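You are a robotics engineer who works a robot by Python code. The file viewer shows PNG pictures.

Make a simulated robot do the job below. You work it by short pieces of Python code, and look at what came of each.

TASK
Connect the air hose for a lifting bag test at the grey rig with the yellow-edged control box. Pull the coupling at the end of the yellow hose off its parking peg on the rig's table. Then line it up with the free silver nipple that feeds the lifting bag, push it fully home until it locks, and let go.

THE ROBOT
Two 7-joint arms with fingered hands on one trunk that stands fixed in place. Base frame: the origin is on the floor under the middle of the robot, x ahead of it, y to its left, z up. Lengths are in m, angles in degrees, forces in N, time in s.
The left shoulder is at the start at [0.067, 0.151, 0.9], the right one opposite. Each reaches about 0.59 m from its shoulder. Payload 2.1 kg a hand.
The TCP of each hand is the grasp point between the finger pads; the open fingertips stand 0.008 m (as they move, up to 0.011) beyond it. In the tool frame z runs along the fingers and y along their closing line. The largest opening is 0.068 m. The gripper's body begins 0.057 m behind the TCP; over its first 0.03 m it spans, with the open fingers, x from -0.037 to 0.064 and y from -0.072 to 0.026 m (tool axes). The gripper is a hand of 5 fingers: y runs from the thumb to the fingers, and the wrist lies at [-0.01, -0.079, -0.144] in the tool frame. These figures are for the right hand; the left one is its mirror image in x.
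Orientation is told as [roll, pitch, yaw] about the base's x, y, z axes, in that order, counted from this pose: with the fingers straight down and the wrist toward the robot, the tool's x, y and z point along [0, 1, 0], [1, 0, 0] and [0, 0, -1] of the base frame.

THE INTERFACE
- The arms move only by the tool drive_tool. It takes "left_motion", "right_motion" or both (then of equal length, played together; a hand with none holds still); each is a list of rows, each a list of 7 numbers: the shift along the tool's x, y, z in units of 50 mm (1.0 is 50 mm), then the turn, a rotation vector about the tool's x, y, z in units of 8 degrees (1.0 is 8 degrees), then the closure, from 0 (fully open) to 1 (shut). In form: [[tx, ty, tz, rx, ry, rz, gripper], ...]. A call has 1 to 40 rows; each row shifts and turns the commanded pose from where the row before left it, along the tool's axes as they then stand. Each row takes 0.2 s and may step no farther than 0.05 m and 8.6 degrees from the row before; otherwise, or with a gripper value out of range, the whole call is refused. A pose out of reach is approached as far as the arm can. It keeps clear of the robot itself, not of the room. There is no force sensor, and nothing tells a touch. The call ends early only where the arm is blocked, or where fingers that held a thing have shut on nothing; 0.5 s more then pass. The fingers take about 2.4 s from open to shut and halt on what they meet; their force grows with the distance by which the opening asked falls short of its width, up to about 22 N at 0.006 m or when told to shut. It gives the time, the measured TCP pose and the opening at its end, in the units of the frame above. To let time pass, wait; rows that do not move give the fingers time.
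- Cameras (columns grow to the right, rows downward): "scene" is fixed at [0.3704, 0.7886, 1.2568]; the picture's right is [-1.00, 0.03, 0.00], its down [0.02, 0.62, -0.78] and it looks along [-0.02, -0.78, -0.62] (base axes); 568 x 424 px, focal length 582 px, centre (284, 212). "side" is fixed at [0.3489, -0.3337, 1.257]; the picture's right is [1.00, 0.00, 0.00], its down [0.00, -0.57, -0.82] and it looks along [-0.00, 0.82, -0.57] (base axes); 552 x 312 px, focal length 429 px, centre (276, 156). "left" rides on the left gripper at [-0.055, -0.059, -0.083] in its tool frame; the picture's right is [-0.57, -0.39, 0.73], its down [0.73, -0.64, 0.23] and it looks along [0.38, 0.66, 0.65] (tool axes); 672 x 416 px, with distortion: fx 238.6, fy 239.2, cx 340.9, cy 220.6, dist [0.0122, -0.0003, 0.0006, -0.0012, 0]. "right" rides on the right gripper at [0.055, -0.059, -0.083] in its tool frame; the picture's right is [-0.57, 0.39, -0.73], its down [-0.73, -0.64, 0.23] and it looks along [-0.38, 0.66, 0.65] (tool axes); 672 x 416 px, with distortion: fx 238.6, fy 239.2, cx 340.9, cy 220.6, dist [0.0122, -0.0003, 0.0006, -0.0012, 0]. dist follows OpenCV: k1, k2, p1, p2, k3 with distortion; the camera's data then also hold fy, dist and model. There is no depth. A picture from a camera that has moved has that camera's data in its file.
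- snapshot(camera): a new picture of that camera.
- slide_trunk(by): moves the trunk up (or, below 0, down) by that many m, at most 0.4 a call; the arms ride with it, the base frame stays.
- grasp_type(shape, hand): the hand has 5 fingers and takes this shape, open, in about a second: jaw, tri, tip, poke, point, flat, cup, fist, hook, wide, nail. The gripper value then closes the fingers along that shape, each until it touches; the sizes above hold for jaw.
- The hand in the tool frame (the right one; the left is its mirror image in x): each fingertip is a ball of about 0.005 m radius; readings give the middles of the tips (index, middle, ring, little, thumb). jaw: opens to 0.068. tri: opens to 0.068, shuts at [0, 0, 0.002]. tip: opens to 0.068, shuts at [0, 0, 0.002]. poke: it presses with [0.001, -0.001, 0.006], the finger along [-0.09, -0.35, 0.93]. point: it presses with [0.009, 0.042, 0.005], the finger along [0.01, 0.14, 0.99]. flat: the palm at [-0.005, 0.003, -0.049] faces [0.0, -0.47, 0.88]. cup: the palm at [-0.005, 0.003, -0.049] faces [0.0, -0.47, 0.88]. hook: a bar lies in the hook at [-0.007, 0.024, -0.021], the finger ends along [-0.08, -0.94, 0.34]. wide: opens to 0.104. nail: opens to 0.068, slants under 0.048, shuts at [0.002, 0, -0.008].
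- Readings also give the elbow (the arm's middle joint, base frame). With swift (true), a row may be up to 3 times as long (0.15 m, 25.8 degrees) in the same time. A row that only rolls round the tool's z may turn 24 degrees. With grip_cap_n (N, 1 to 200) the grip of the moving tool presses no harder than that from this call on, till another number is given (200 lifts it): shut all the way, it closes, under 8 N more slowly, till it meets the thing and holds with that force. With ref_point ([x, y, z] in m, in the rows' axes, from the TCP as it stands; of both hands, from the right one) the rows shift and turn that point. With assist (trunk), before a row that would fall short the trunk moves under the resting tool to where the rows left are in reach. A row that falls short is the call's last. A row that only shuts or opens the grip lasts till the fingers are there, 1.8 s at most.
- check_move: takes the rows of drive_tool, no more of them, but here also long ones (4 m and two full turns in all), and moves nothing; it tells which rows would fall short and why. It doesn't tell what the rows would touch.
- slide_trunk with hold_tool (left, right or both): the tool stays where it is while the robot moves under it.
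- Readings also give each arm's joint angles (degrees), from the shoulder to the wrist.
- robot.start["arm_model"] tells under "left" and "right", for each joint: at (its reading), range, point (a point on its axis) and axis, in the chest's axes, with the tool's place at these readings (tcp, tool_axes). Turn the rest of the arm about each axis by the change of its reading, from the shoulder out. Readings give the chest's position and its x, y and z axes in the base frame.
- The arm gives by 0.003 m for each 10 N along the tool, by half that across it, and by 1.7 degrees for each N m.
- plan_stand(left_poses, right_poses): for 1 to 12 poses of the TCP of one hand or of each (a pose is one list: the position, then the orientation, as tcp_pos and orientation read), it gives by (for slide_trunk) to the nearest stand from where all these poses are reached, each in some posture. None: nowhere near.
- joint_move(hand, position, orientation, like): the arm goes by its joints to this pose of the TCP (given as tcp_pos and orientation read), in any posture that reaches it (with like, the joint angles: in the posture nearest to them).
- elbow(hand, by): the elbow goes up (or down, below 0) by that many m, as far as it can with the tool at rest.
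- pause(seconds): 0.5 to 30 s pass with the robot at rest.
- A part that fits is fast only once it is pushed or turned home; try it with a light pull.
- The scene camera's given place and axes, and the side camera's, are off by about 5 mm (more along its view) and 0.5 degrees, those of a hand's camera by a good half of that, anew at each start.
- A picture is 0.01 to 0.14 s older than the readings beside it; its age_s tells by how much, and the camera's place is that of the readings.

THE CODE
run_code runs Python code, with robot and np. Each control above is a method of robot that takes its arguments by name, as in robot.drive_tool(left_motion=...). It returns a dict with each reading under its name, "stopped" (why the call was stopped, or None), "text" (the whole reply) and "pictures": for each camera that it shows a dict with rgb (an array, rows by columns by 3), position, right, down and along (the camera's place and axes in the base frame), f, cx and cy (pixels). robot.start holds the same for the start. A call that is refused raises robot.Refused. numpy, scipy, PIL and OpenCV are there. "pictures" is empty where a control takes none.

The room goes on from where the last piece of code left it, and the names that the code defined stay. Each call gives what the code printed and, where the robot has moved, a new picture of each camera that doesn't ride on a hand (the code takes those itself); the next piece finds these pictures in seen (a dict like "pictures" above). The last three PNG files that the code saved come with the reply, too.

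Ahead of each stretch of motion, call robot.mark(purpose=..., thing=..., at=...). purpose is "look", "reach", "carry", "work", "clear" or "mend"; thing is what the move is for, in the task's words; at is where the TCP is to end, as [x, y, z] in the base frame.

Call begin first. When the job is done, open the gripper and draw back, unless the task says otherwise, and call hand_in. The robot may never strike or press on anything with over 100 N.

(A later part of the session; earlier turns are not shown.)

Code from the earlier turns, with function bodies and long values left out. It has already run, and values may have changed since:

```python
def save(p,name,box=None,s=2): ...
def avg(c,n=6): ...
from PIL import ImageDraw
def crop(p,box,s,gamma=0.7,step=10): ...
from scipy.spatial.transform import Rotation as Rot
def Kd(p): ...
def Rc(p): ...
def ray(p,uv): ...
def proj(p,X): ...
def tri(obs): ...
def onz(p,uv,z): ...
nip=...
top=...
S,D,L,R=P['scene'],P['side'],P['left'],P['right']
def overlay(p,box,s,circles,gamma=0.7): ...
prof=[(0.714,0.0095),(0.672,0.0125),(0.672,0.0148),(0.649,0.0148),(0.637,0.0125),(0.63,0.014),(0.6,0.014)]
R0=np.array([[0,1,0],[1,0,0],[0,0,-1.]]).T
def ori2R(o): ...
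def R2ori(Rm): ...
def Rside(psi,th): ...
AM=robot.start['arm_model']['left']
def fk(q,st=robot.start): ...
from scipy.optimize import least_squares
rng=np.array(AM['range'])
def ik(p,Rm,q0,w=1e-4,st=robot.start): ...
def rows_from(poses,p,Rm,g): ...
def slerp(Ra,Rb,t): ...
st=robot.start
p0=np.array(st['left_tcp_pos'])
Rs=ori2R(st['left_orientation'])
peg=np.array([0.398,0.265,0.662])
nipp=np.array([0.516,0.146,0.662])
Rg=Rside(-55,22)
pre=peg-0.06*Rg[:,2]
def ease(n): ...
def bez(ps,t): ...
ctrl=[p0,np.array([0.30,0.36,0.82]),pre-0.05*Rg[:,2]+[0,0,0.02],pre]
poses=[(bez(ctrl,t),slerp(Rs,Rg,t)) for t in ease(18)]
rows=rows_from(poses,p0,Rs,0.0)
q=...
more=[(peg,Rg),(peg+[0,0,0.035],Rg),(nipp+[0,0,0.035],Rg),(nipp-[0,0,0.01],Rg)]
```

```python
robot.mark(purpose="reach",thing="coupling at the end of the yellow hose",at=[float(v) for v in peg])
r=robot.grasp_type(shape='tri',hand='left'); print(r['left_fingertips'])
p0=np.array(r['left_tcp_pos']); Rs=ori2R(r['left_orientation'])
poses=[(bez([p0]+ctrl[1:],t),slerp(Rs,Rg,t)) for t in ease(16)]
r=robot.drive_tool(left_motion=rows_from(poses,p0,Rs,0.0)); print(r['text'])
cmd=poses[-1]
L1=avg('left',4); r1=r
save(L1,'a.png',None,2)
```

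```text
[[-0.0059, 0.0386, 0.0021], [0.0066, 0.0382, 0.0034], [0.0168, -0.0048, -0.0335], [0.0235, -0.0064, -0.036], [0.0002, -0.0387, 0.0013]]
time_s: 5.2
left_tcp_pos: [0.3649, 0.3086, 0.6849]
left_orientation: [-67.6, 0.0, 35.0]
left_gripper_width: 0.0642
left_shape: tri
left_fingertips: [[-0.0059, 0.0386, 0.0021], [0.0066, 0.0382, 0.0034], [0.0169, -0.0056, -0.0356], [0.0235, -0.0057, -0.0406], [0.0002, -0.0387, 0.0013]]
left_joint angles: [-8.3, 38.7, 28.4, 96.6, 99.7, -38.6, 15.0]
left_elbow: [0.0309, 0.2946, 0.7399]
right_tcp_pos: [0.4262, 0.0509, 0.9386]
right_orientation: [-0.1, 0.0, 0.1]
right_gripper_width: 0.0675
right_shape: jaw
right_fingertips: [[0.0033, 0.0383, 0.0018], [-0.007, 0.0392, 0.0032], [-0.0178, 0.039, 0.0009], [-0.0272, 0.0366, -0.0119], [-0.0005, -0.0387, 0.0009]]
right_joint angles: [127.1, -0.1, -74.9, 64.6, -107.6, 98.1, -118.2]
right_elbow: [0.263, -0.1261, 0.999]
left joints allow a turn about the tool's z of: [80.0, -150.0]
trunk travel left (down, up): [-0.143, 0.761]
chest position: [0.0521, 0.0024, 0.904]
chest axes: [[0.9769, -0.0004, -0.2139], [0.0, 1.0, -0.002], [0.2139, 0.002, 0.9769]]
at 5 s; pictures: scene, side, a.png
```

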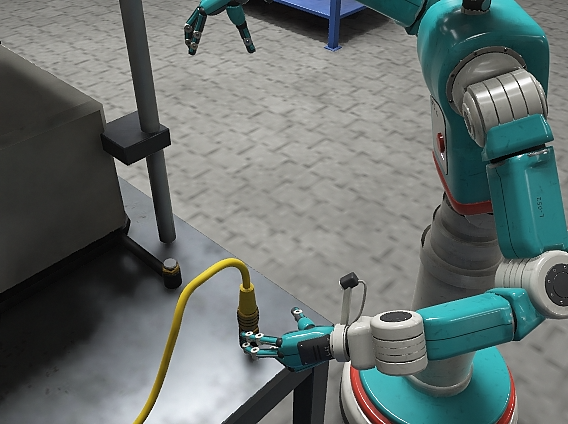

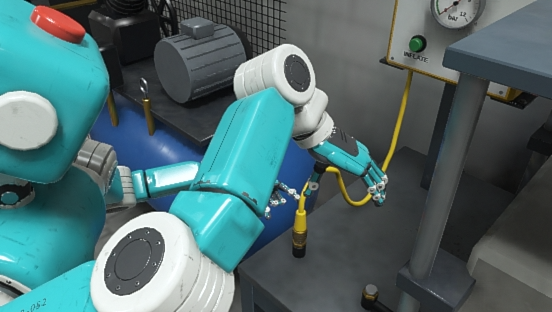

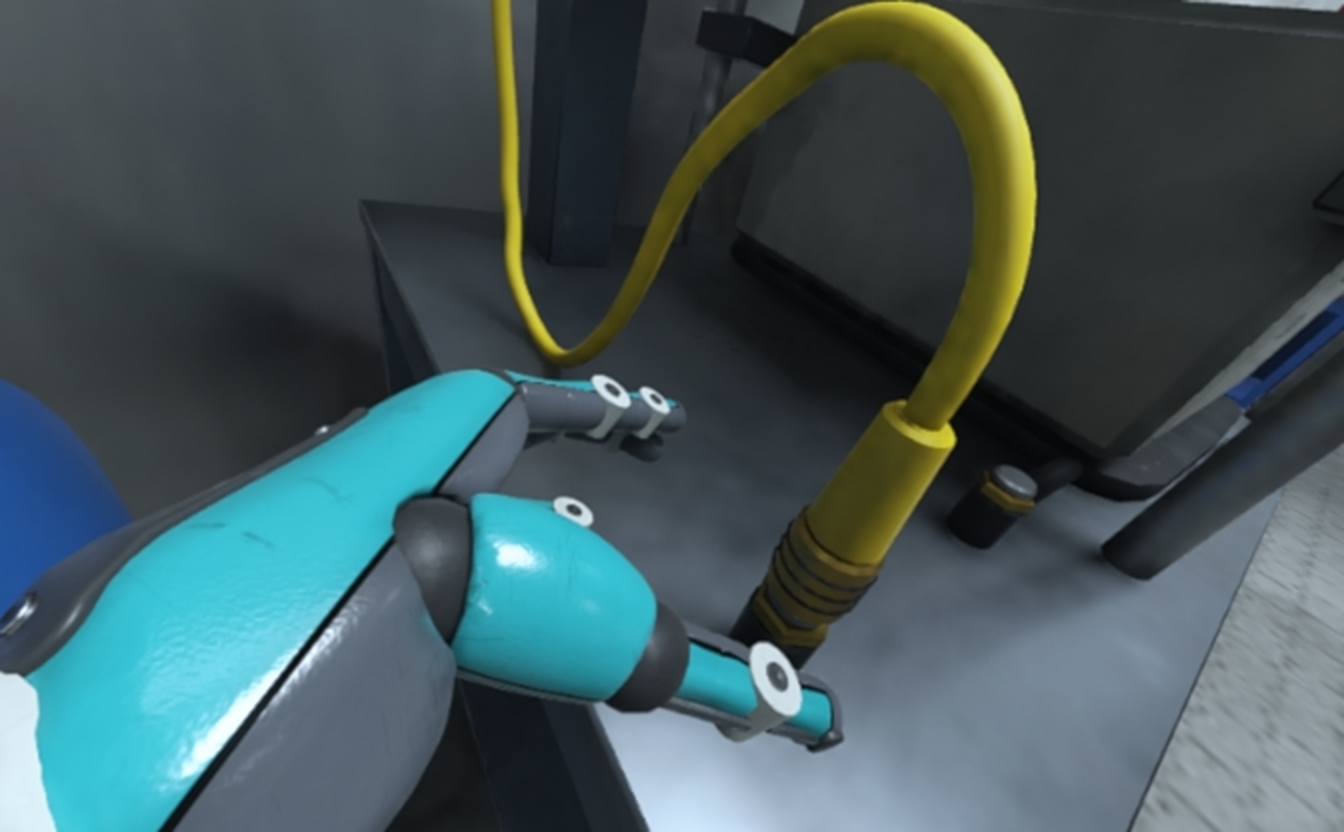

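```python
print({k:v for k,v in L1.items() if k!='rgb'})
print('top',tri([top[2],(L1,(921/2,423/2))]), tri(top+[(L1,(921/2,423/2))]))
print('nip',tri([nip[2],(L1,(1015/2,479/2))]), tri(nip[2:]+[(L1,(1015/2,479/2))]))
c=tri([top[2],(L1,(921/2,423/2))])[0]
overlay(L1,(350,180,500,350),6,[((c[0],c[1],z+c[2]-0.714),r) for z,r in prof]).save('a.png')
crop(L1,(350,180,500,350),6).save('b.png')
crop(L1,(465,220,535,285),14).save('c.png')
```

```text
{'position': array([0.286 , 0.32  , 0.7678]), 'right': array([ 0.1917, -0.9501,  0.246 ]), 'down': array([-0.5622, -0.3118, -0.766 ]), 'along': array([ 0.8045,  0.0086, -0.5938]), 'f': 238.6, 'cx': 340.9, 'cy': 220.6, 'fy': 239.2, 'dist': array([ 0.0122, -0.0003,  0.0006, -0.0012,  0.    ]), 'model': 'radial', 'age_s': 0.102}
top (array([0.3953, 0.2665, 0.7157]), [array([ 0.3, -0.1]), array([-0.5, -0.7])]) (array([0.3984, 0.2647, 0.7139]), [array([2.9, 1.4]), array([ 1.5, -0.4]), array([ 0.3, -1.6]), array([-0.5, -0. ])])
nip (array([0.5179, 0.1452, 0.6431]), [array([ 0.5, -0.1]), array([-0.4, -0.6])]) (array([0.5156, 0.1464, 0.6446]), [array([0.6, 0.4]), array([ 0.4, -0.2]), array([ 0.2, -0.7])])
at 5 s; pictures: a.png, b.png, c.png
```

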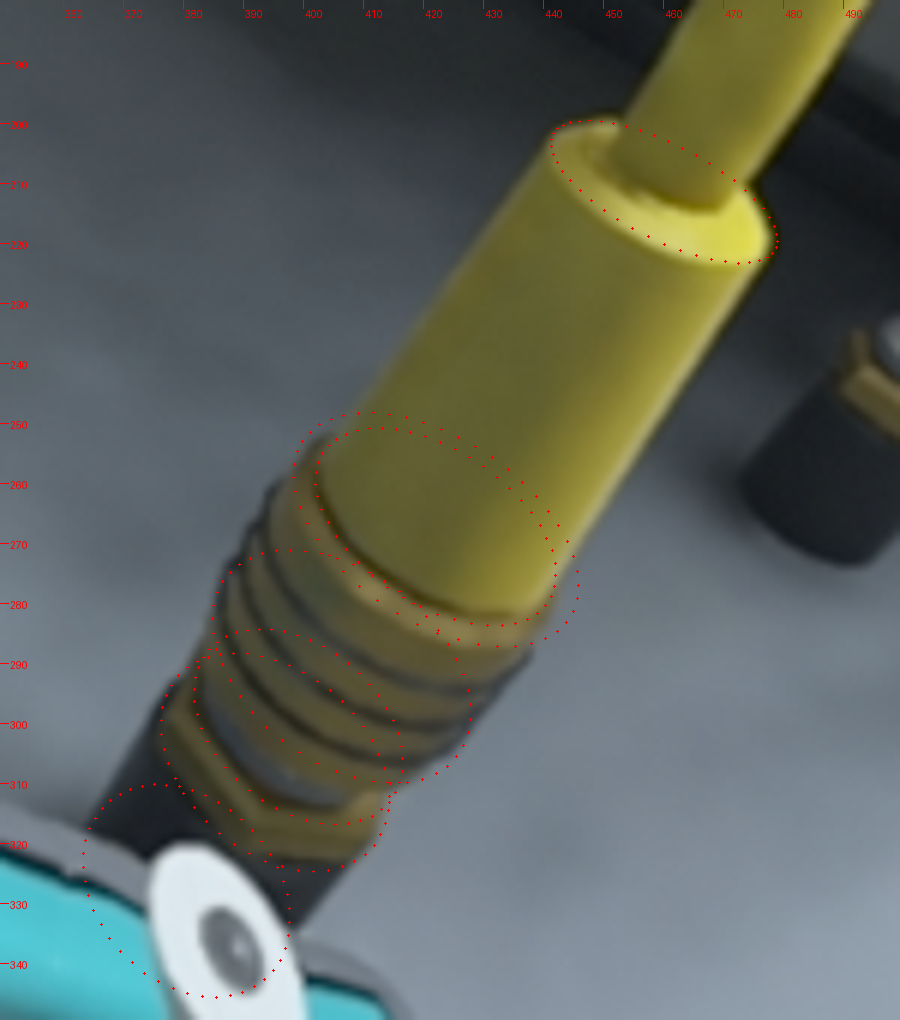

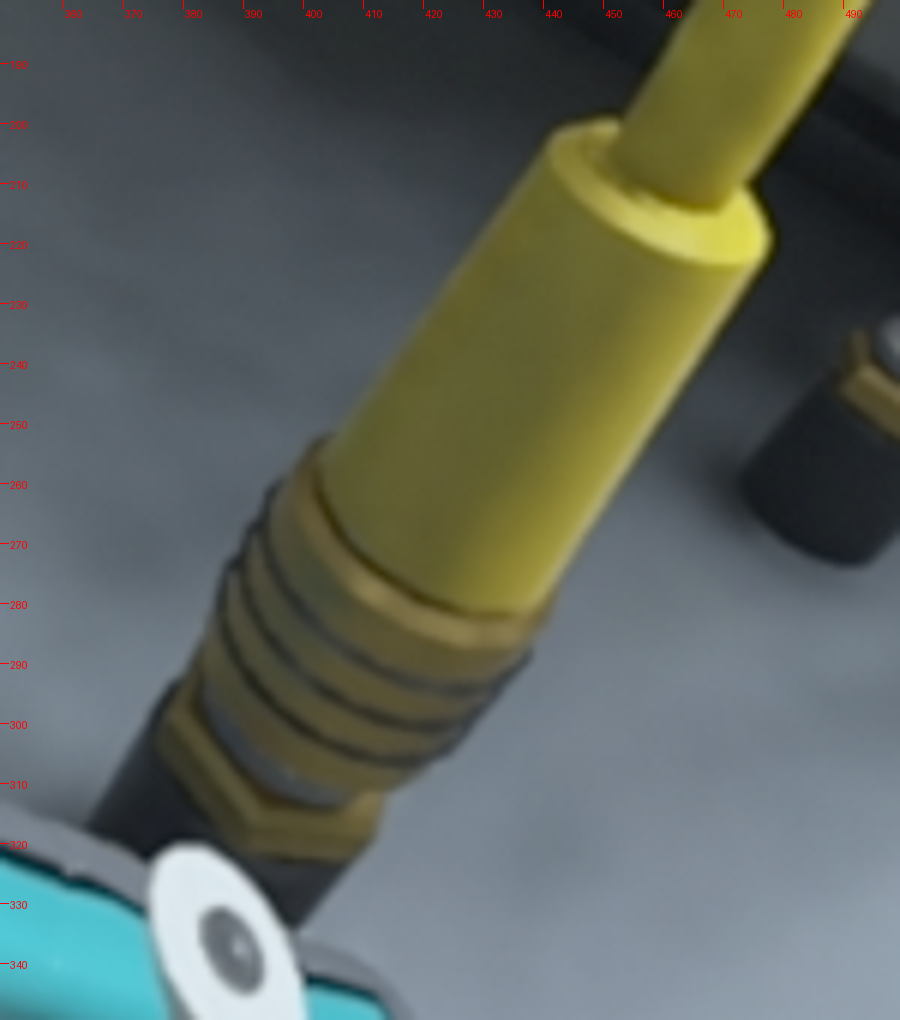

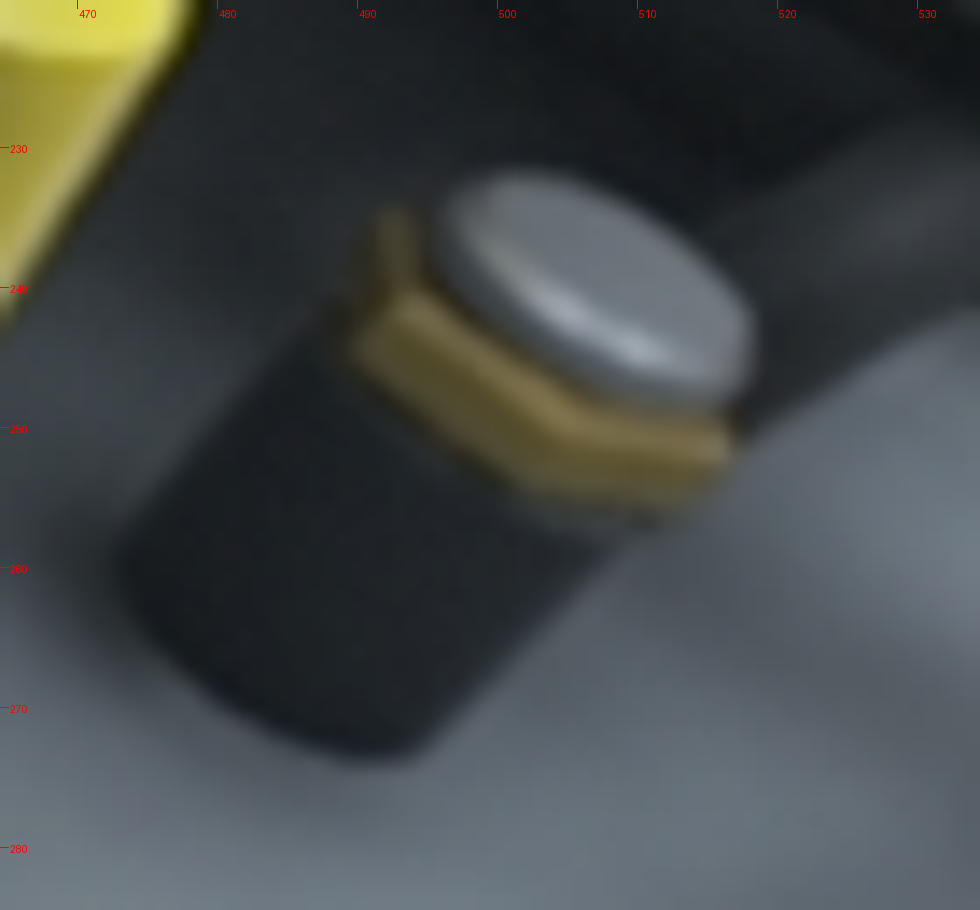

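```python
S1=avg('scene',4); D1=avg('side',4)
def tips(r,h='left'):
    return np.array(r[h+'_tcp_pos'])+np.array(r[h+'_fingertips'])@ori2R(r[h+'_orientation']).T
def ovballs(p,box,s,X,rad=0.005):
    im=crop(p,box,s); d=ImageDraw.Draw(im)
    for x in X:
        u=proj(p,x)[0]; rr=rad*p['f']/((x-p['position'])@p['along'])*s
        a,b=(u[0]-box[0]+.5)*s,(u[1]-box[1]+.5)*s; d.ellipse([a-rr,b-rr,a+rr,b+rr],outline='red')
    return im
T=tips(r1)
ovballs(S1,(225,285,335,375),10,T[[0,1,4]]).save('a.png')
ovballs(D1,(255,170,400,230),9,np.r_[T[[0,1,4]],tips(r1,'right')]).save('b.png')
ovballs(L1,(280,170,440,390),5,T[[0,1,4]]).save('c.png')
```

```text
at 5 s; pictures: a.png, b.png, c.png
```

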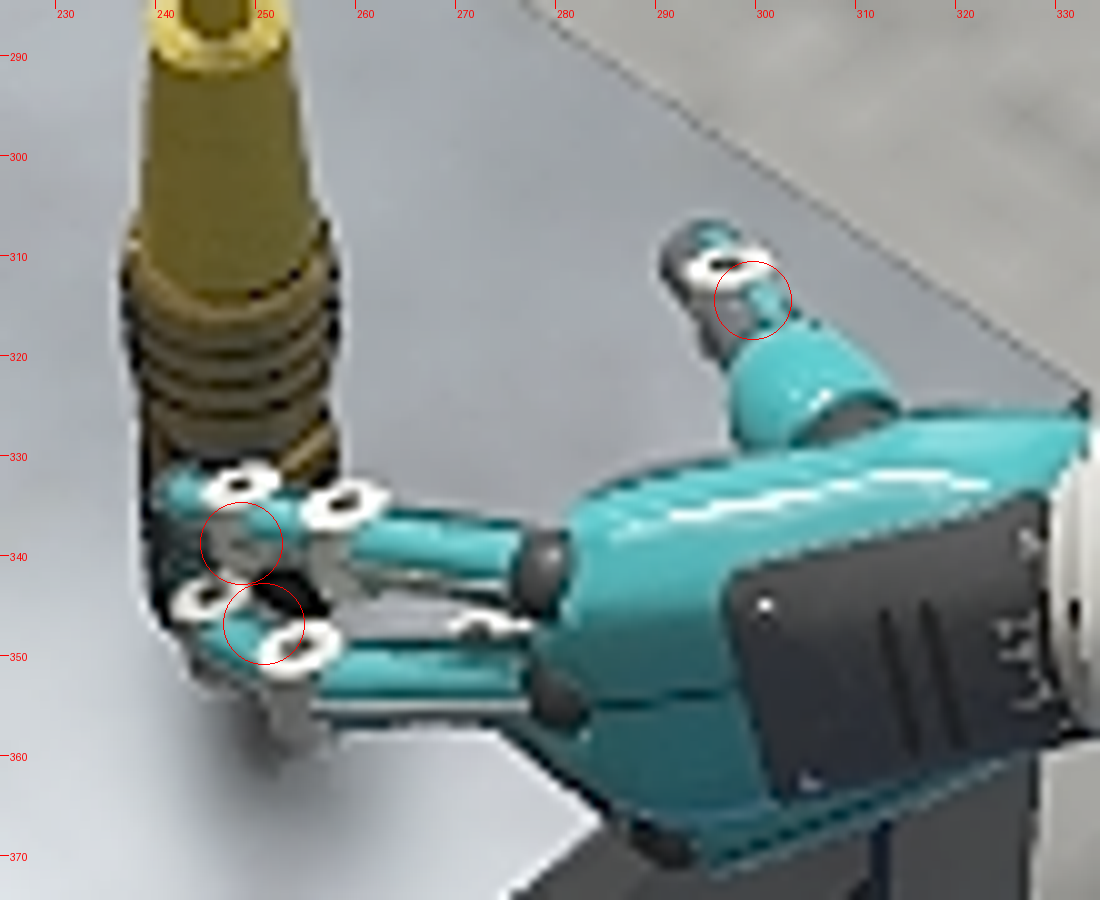

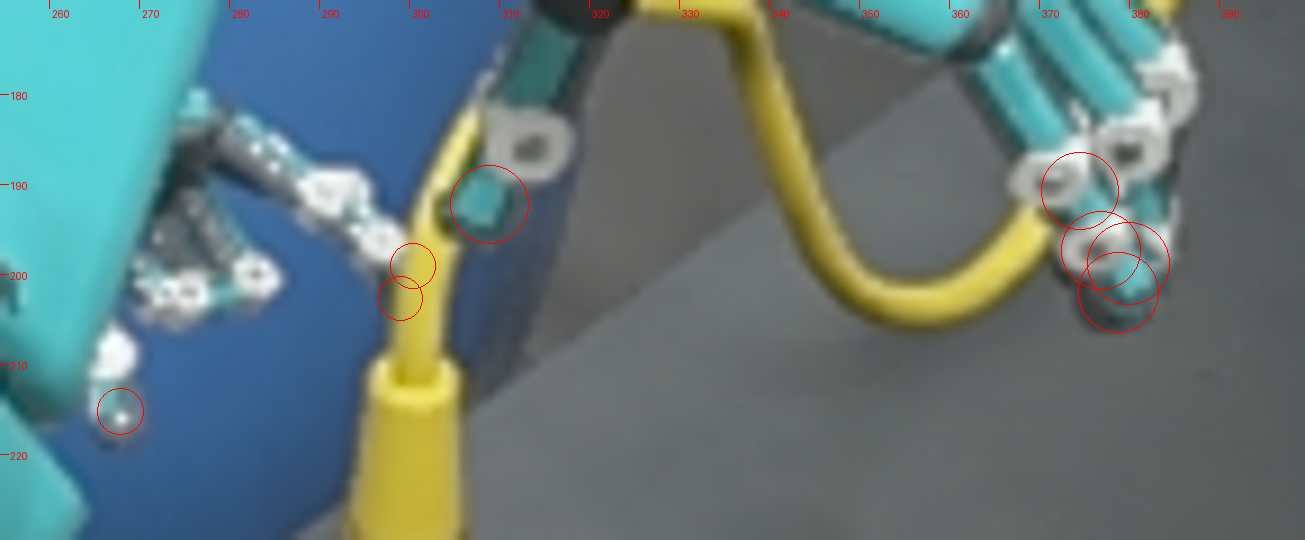

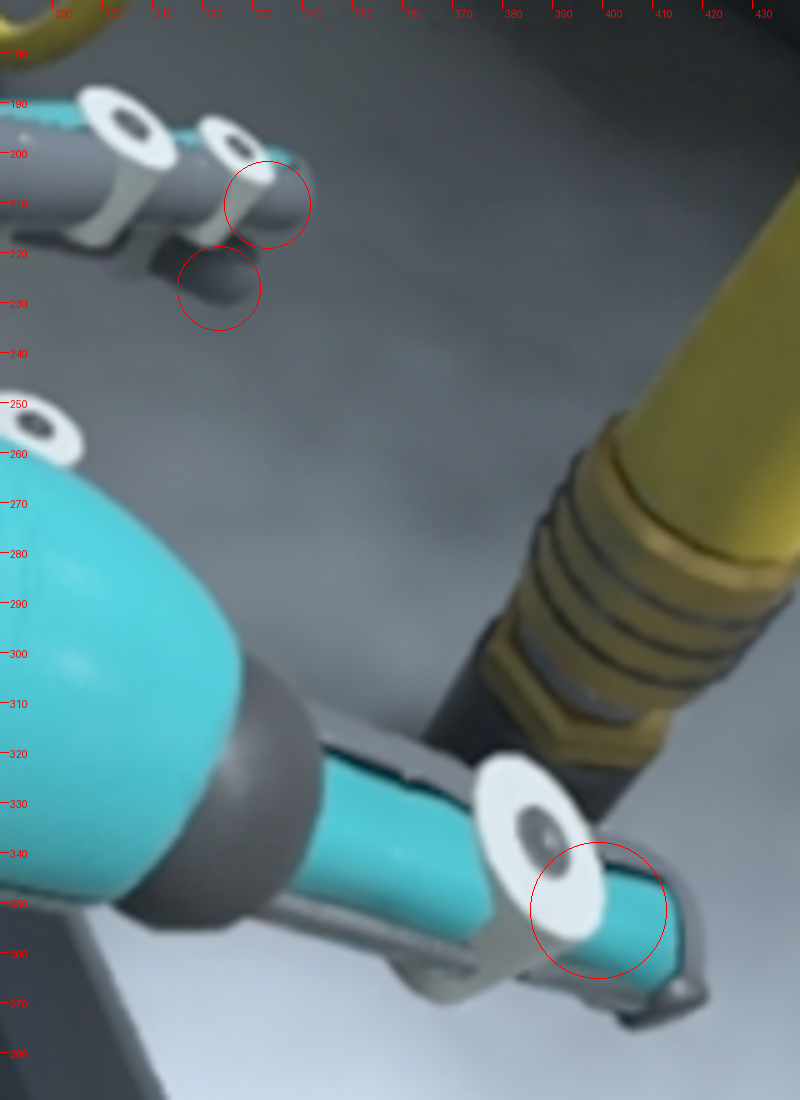

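```python
def adj(p,x):
    Rm=Rc(p); q=dict(p); q['position']=np.array(p['position'])+Rm@x[:3]
    U,_,Vt=np.linalg.svd(Rm); Rn=U@Vt@Rot.from_rotvec(x[3:6]).as_matrix(); q['right'],q['down'],q['along']=Rn.T; return q
cams=['scene','side','left','right']
T0=tips(robot.start);TR=tips(robot.start,'right')
pts={'nip':[0.516,0.146,0.645],'top':[0.397,0.265,0.714],'corner':[0.277,0.234,0.6],'pole':[0.541,0.038,0.6]}
obs=[('scene',S,'nip',nip[0][1],.4),('side',D,'nip',nip[1][1],.4),('left',L,'nip',nip[2][1],.5),('right',R,'nip',nip[3][1],.5),('left',L1,'nip',(507.6,239.6),.6),
('scene',S,'top',top[0][1],.4),('side',D,'top',top[1][1],.5),('left',L,'top',top[2][1],.6),('left',L1,'top',(459.5,211),.8),
('scene',S,'corner',(834/2.5-.5,811/2.5-.5),1),('side',D,'corner',(598/2.5-.5,660/2.5-.5),1),('left',L,'corner',(1134/2-.5,433/2-.5),1.2),
('scene',S,'pole',(419/2.5-.5,594/2.5-.5),1.5),('left',L,'pole',(1030/2-.5,68/2-.5),1.5),('right',R,'pole',(447/2-.5,483/2-.5),1.5),
('scene',S1,T[4],(294.3,311),1.2),('scene',S1,T[0],(243,335.5),1.5),('side',D1,T[4],(267.7,215.7),.8),('side',D1,TR[4],(308,192.2),1),('side',D1,TR[2],(378,201.5),1.2),
('scene',S,TR[4],(627/2.5-.5,125/2.5-.5),1.2),('scene',S,T0[4],(1122/2.5-.5,449/2.5-.5),2),
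('left',L1,T[0],(334.5,207.5),2),('left',L1,T[1],(323,223),2.5),('left',L1,T[4],(403,354.5),4)]
names=list(pts)
def res(x):
    out=[]
    for i,c in enumerate(cams):
        k=1 if i<2 else .6
        out+=list(x[6*i:6*i+6]/(k*np.array([.004,.004,.007,.006,.006,.006])))
    for c,p,X,uv,s in obs:
        if isinstance(X,str): j=24+3*names.index(X); X=x[j:j+3]
        i=cams.index(c); out+=list((proj(adj(p,x[6*i:6*i+6]),X)[0]-uv)/s)
    return np.array(out)
sol=least_squares(res,np.r_[np.zeros(24),np.ravel([pts[n] for n in names])],x_scale=.005)
CX={c:sol.x[6*i:6*i+6] for i,c in enumerate(cams)}; print(CX)
cov=np.linalg.inv(sol.jac.T@sol.jac)
print(names,sol.x[24:].reshape(-1,3),np.sqrt(np.diag(cov))[24:].reshape(-1,3)); print(sol.fun[24:].reshape(-1,2).round(1).tolist())
```

```text
{'scene': array([ 0.0027,  0.0021,  0.0014, -0.0028,  0.004 , -0.0045]), 'side': array([ 0.0007,  0.0014, -0.0041,  0.0038, -0.001 , -0.0036]), 'left': array([-0.0009,  0.0014,  0.0033,  0.0028,  0.0052,  0.0023]), 'right': array([ 0.0002,  0.0002,  0.0006, -0.0002,  0.0002, -0.    ])}
['nip', 'top', 'corner', 'pole'] [[0.5162 0.1461 0.6423]
 [0.3961 0.2671 0.7131]
 [0.2747 0.2363 0.6008]
 [0.539  0.0394 0.6017]] [[0.001  0.0009 0.0009]
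 [0.0008 0.0007 0.0007]
 [0.0012 0.0013 0.0021]
 [0.0025 0.0026 0.004 ]]
[[0.2, 0.5], [0.5, -0.3], [0.8, 0.0], [0.0, 0.0], [0.1, -0.4], [-0.2, -0.4], [-0.2, -0.6], [0.7, -0.4], [-0.5, 0.1], [0.0, -0.3], [-0.9, 0.6], [-0.7, -0.0], [-0.4, -0.6], [0.3, 0.5], [-0.1, 0.0], [0.5, 0.4], [0.3, 0.0], [0.1, 0.1], [0.3, 0.3], [-0.4, 0.7], [-0.4, 0.0], [0.2, 0.5], [-0.7, 0.5], [0.1, 1.1], [0.0, -0.3]]
at 5 s; pictures: none, as the robot has not moved
```

```python
PEG=sol.x[27:30].copy(); NIP=sol.x[24:27].copy()
L1a=adj(L1,CX['left'])
prof=[(0.713,0.009),(0.671,0.012),(0.670,0.014),(0.646,0.0135,'cyan'),(0.637,0.0105,'lime'),(0.631,0.0135),(0.601,0.0135)]
overlay(L1a,(350,180,500,350),6,[((PEG[0],PEG[1],p[0]),*p[1:]) for p in prof]).save('a.png')
prof2=[(0.6423,0.0102),(0.637,0.0105,'lime'),(0.631,0.0135),(0.601,0.0135)]
overlay(L1a,(465,220,535,285),14,[((NIP[0],NIP[1],p[0]),*p[1:]) for p in prof2]).save('b.png')
overlay(adj(D,CX['side']),(280,200,320,265),15,[((PEG[0],PEG[1],p[0]),*p[1:]) for p in prof]).save('c.png')
```

```text
at 5 s; pictures: a.png, b.png, c.png
```

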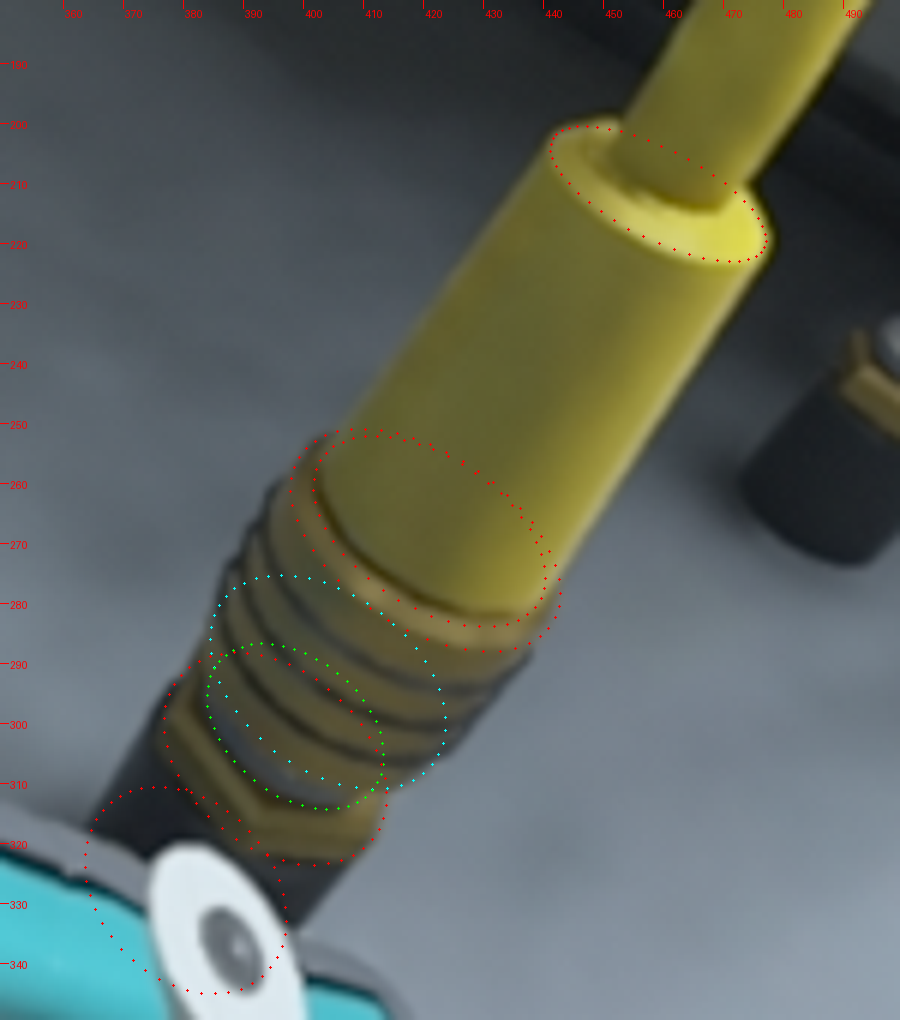

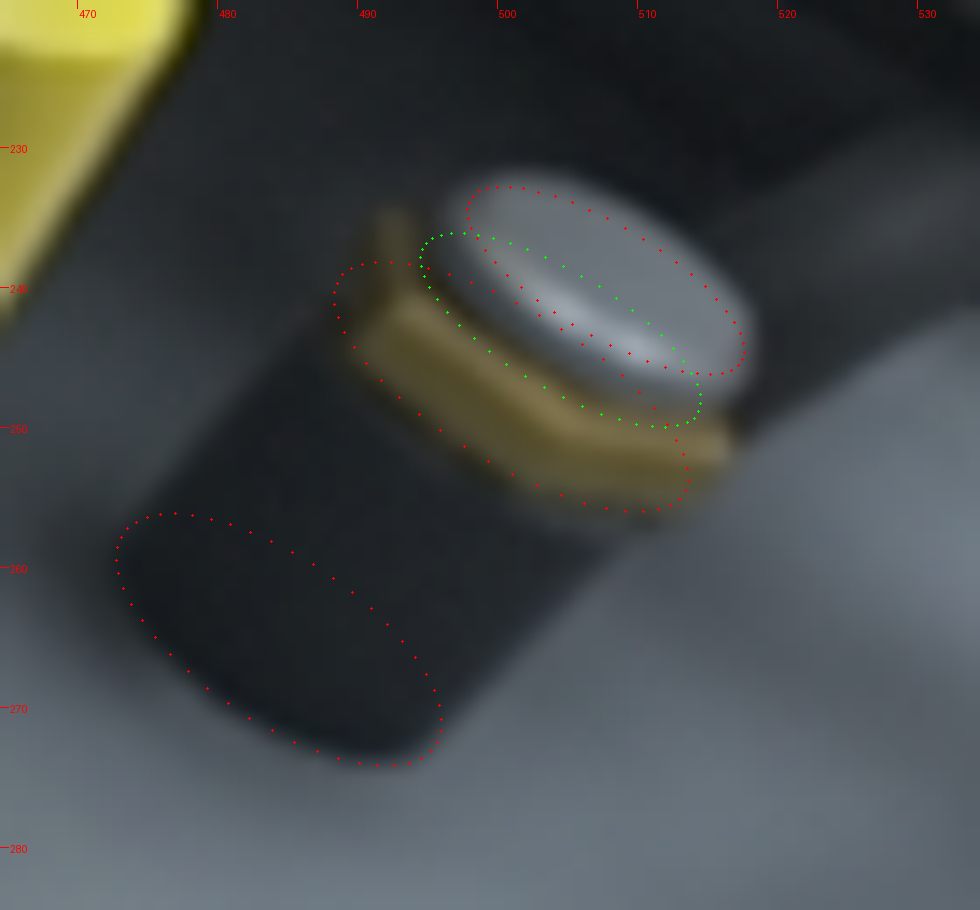

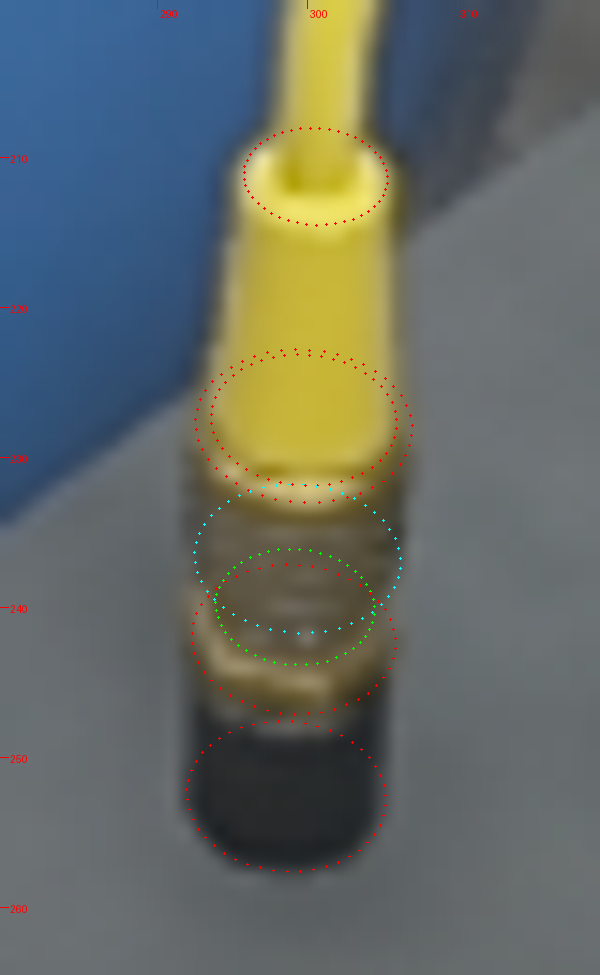

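```python
def pose(r): return np.array(r['left_tcp_pos']),ori2R(r['left_orientation'])
def show(r): print({k:r[k] for k in ['stopped','time_s','left_tcp_pos','left_orientation','left_gripper_width','left_fingertips','left_joint angles','chest position']})
G=np.array([PEG[0],PEG[1],0.660])-0.0015*Rg[:,2]
p,Rm=pose(r1)
robot.mark(purpose="reach",thing="coupling at the end of the yellow hose",at=[float(v) for v in G])
ts=ease(7)
r=robot.drive_tool(left_motion=rows_from([(p+(G-p)*t,slerp(Rm,Rg,t)) for t in ts],p,Rm,list(0.3*ts))); show(r); print(G)
r2=r; L2=avg('left',4); R2=avg('right',4); D2=avg('side',4); S2=avg('scene',4)
overlay(adj(L2,CX['left']),(260,120,460,340),5,[((PEG[0],PEG[1],p[0]),*p[1:]) for p in prof]).save('a.png')
crop(S2,(205,270,305,370),9).save('b.png'); crop(D2,(260,190,340,270),11).save('c.png')
print(tips(r2))
```

```text
{'stopped': None, 'time_s': 7.1, 'left_tcp_pos': [0.3974, 0.268, 0.6616], 'left_orientation': [-68.4, 0.2, 34.9], 'left_gripper_width': 0.0475, 'left_fingertips': [[-0.0054, 0.0283, 0.0025], [0.0061, 0.0283, 0.0025], [0.0169, -0.0056, -0.0356], [0.0236, -0.0068, -0.0407], [0.0002, -0.0296, 0.002]], 'left_joint angles': [-0.2, 36.3, 15.0, 93.9, 92.9, -30.3, 17.5], 'chest position': [0.0523, 0.0023, 0.9041]}
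[0.3953 0.2683 0.6606]
[[0.4231 0.2807 0.6656]
 [0.4206 0.2841 0.6549]
 [0.3703 0.297  0.659 ]
 [0.3652 0.3023 0.6547]
 [0.3741 0.2496 0.6608]]
at 7 s; pictures: scene, side, a.png, b.png, c.png
```

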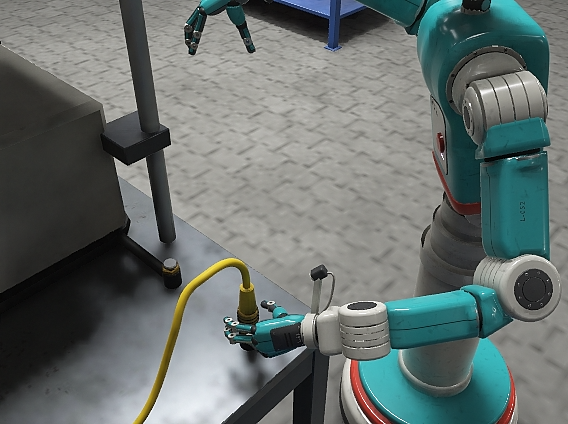

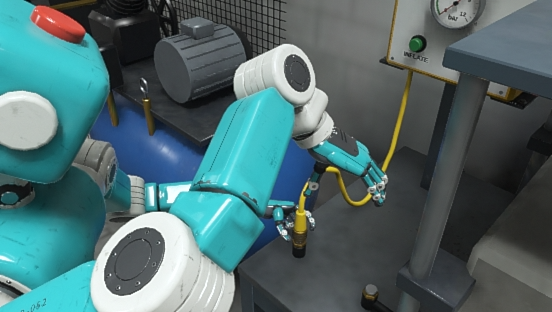

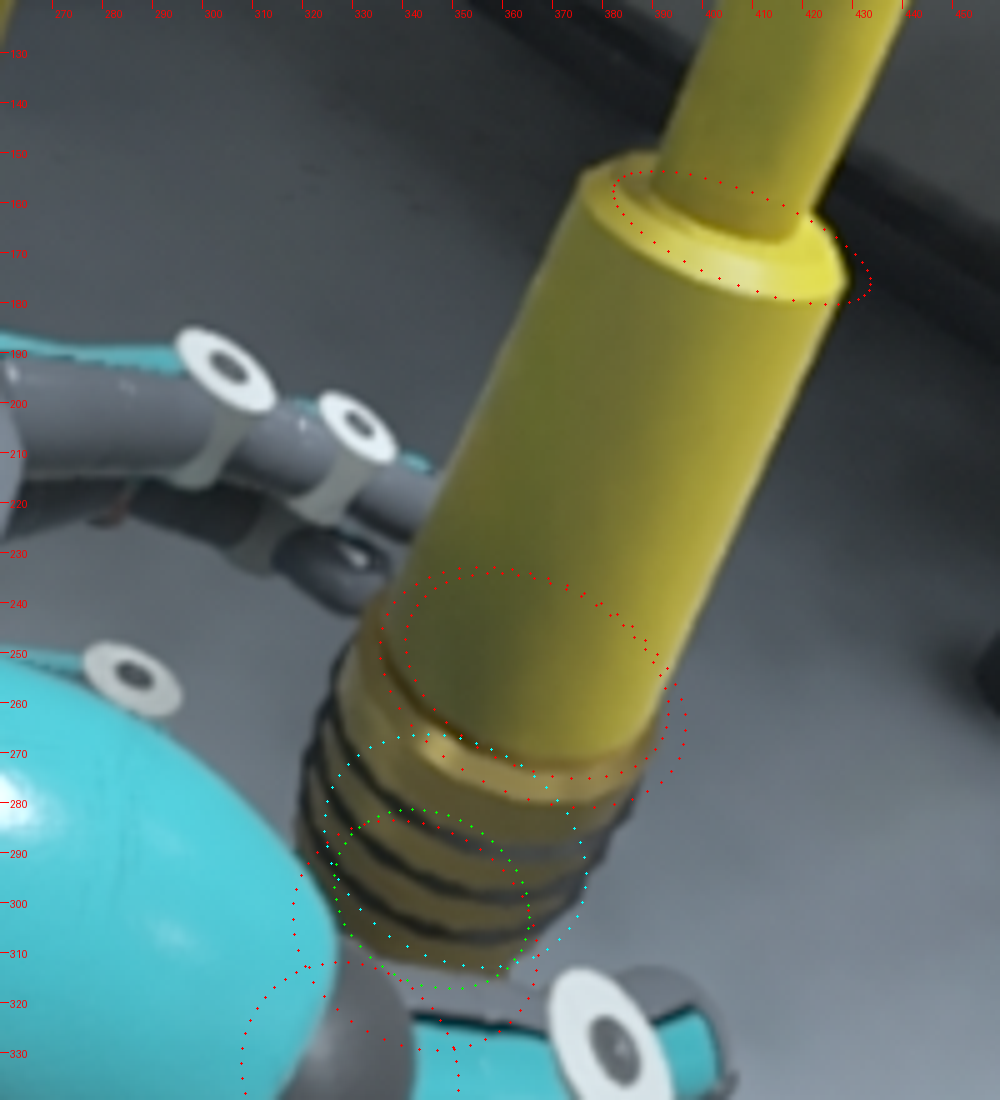

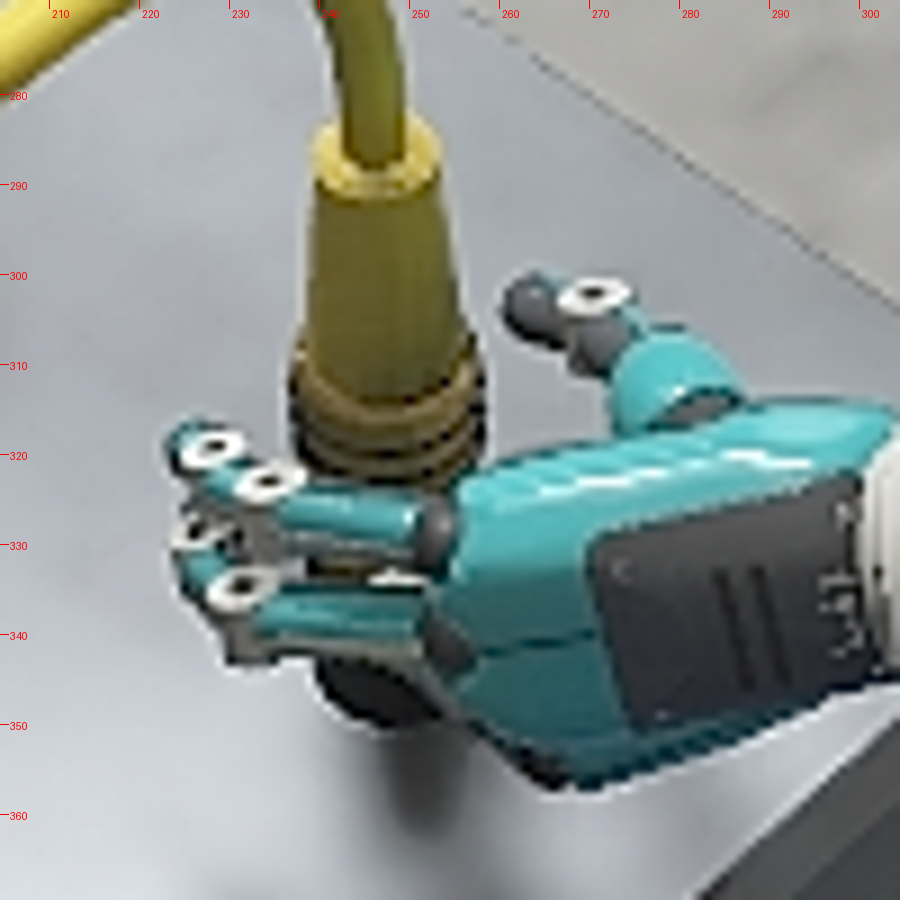

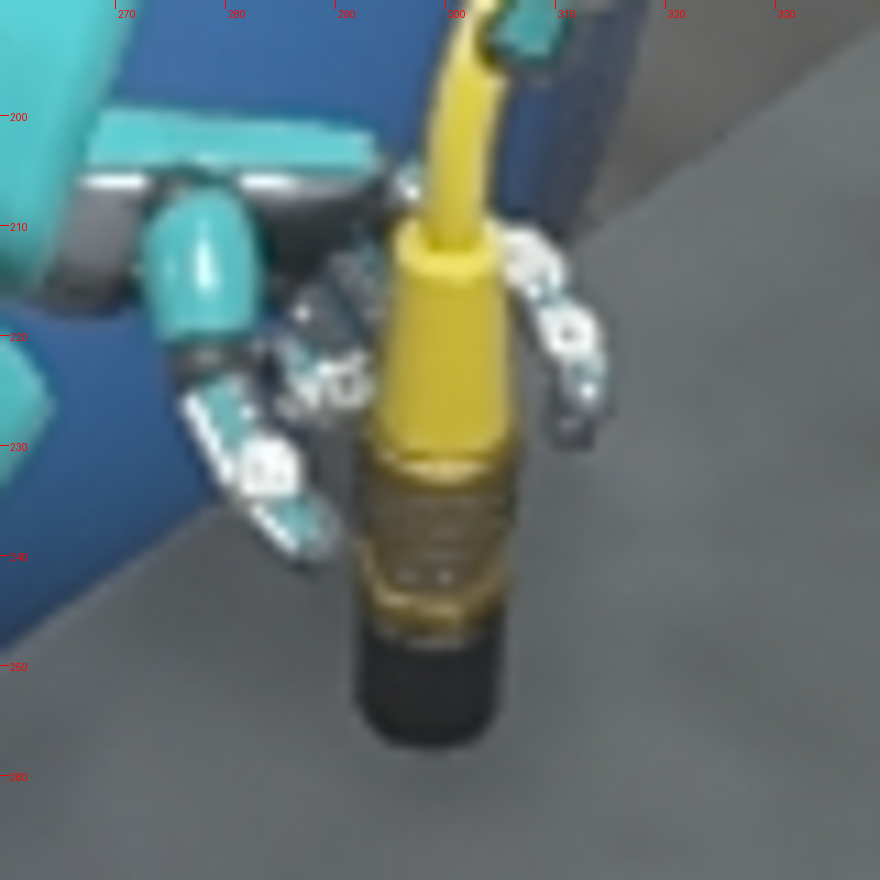

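```python
rows=[[0.0004/.05,-0.0003/.05,-0.001/.05,0,0,0,0.4],[0.0004/.05,-0.0003/.05,-0.001/.05,0,0,0,0.5],[0,0,0,0,0,0,1.0]]
r=robot.drive_tool(left_motion=rows); show(r)
r3=r; L3=avg('left',4); D3=avg('side',4); S3=avg('scene',4)
overlay(adj(L3,CX['left']),(260,120,460,340),5,[((PEG[0],PEG[1],p[0]),*p[1:]) for p in prof]).save('a.png')
crop(S3,(205,270,305,370),9).save('b.png'); crop(D3,(260,190,340,270),11).save('c.png')
print(tips(r3))
```

```text
{'stopped': None, 'time_s': 8.8, 'left_tcp_pos': [0.3957, 0.2694, 0.6603], 'left_orientation': [-68.4, 0.2, 34.9], 'left_gripper_width': 0.0178, 'left_fingertips': [[-0.0085, 0.0139, 0.0019], [0.0079, 0.0152, 0.0012], [0.0155, -0.0049, -0.0403], [0.0235, -0.0061, -0.0437], [0.0, -0.0148, 0.0021]], 'left_joint angles': [-0.6, 36.2, 15.4, 94.0, 93.3, -30.5, 17.1], 'chest position': [0.0518, 0.001, 0.9042]}
[[0.4099 0.2734 0.6675]
 [0.4071 0.2796 0.6525]
 [0.367  0.302  0.6607]
 [0.3625 0.3063 0.6546]
 [0.3847 0.2593 0.6596]]
at 9 s; pictures: scene, side, a.png, b.png, c.png
```

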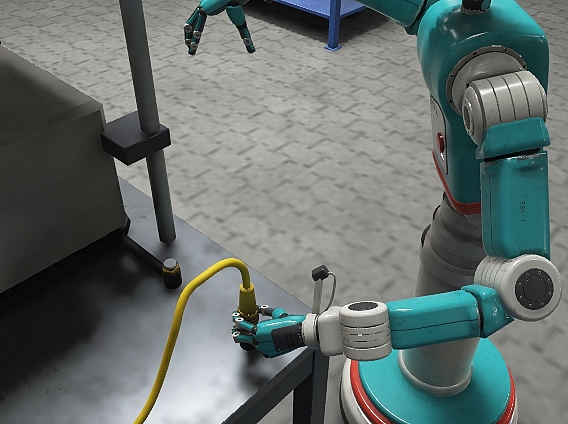

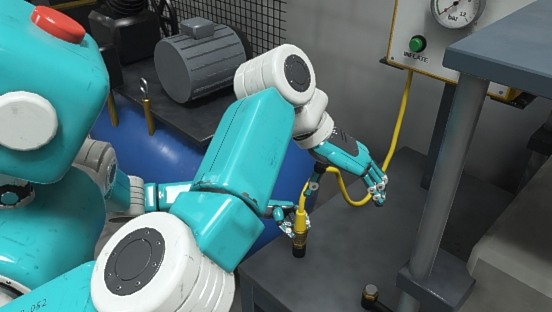

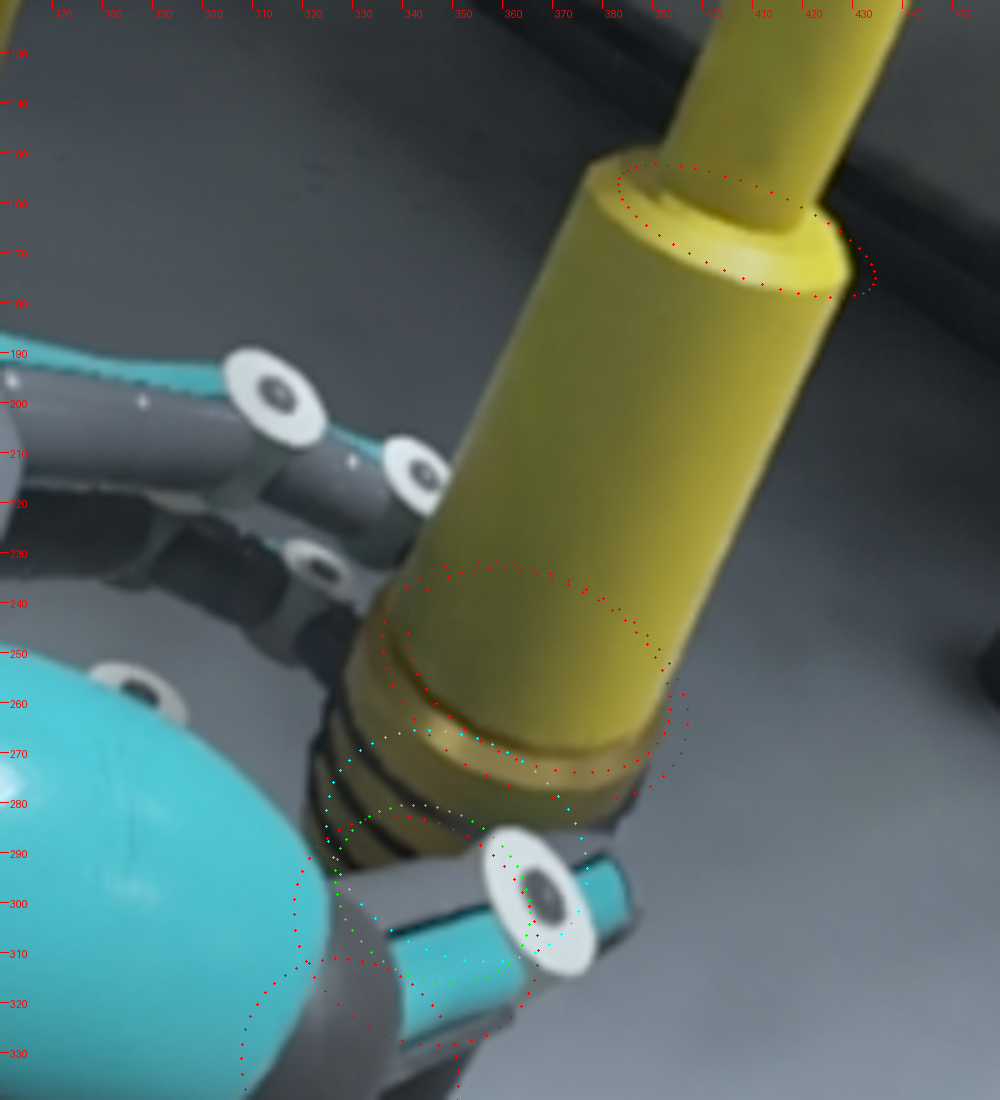

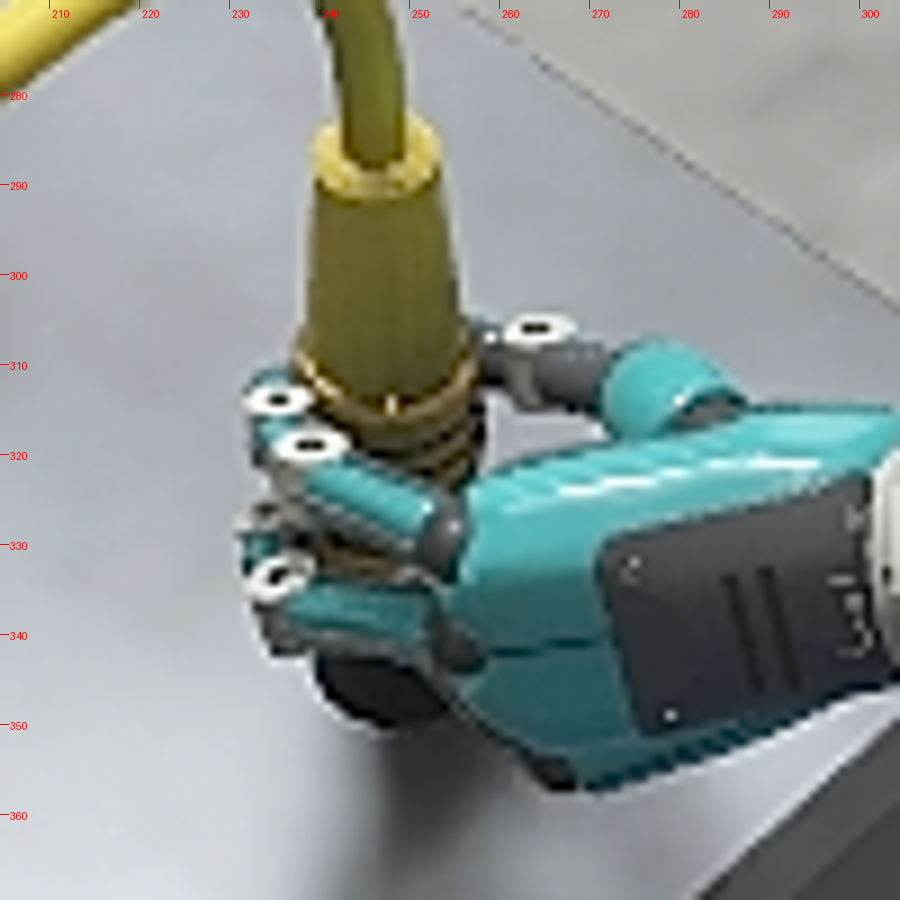

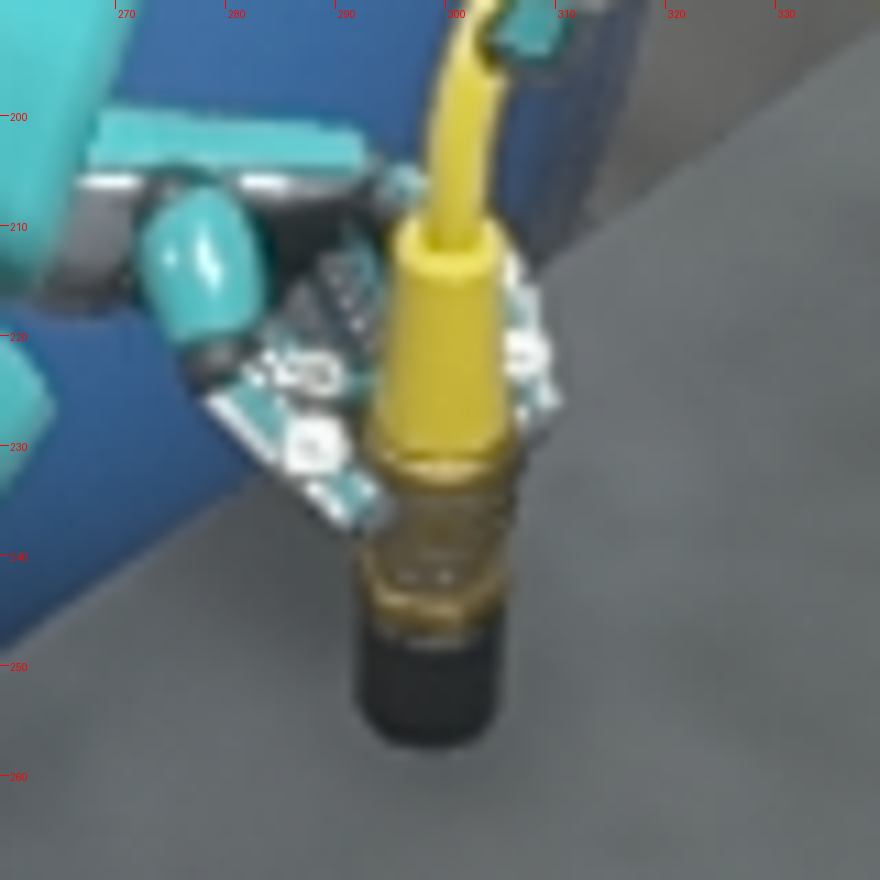

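```python
p,Rm=pose(r3)
robot.mark(purpose="work",thing="pull the coupling off its parking peg",at=[float(v) for v in p+[0,0,0.04]])
r=robot.drive_tool(left_motion=rows_from([(p+np.array([0,0,0.04])*t,Rm) for t in ease(9)],p,Rm,1.0)); show(r)
r4=r; L4=avg('left',4); D4=avg('side',4); S4=avg('scene',4)
dp=pose(r4)[0]-p
overlay(adj(L4,CX['left']),(240,120,460,380),4,[((PEG[0]+dp[0],PEG[1]+dp[1],p_[0]+dp[2]),*p_[1:]) for p_ in prof[:4]]).save('a.png')
crop(S4,(205,250,305,370),8).save('b.png'); crop(D4,(260,180,340,270),11).save('c.png')
```

```text
{'stopped': None, 'time_s': 11.1, 'left_tcp_pos': [0.3952, 0.2697, 0.7004], 'left_orientation': [-68.4, 0.1, 34.9], 'left_gripper_width': 0.0177, 'left_fingertips': [[-0.0012, 0.016, 0.0012], [0.0077, 0.0128, 0.0007], [0.0161, -0.0032, -0.0429], [0.0237, -0.0039, -0.0462], [-0.0112, -0.0126, 0.0009]], 'left_joint angles': [-3.9, 42.5, 17.9, 103.2, 85.4, -30.0, 33.9], 'chest position': [0.0514, 0.0013, 0.9042]}
at 14 s; pictures: scene, side, a.png, b.png, c.png
```

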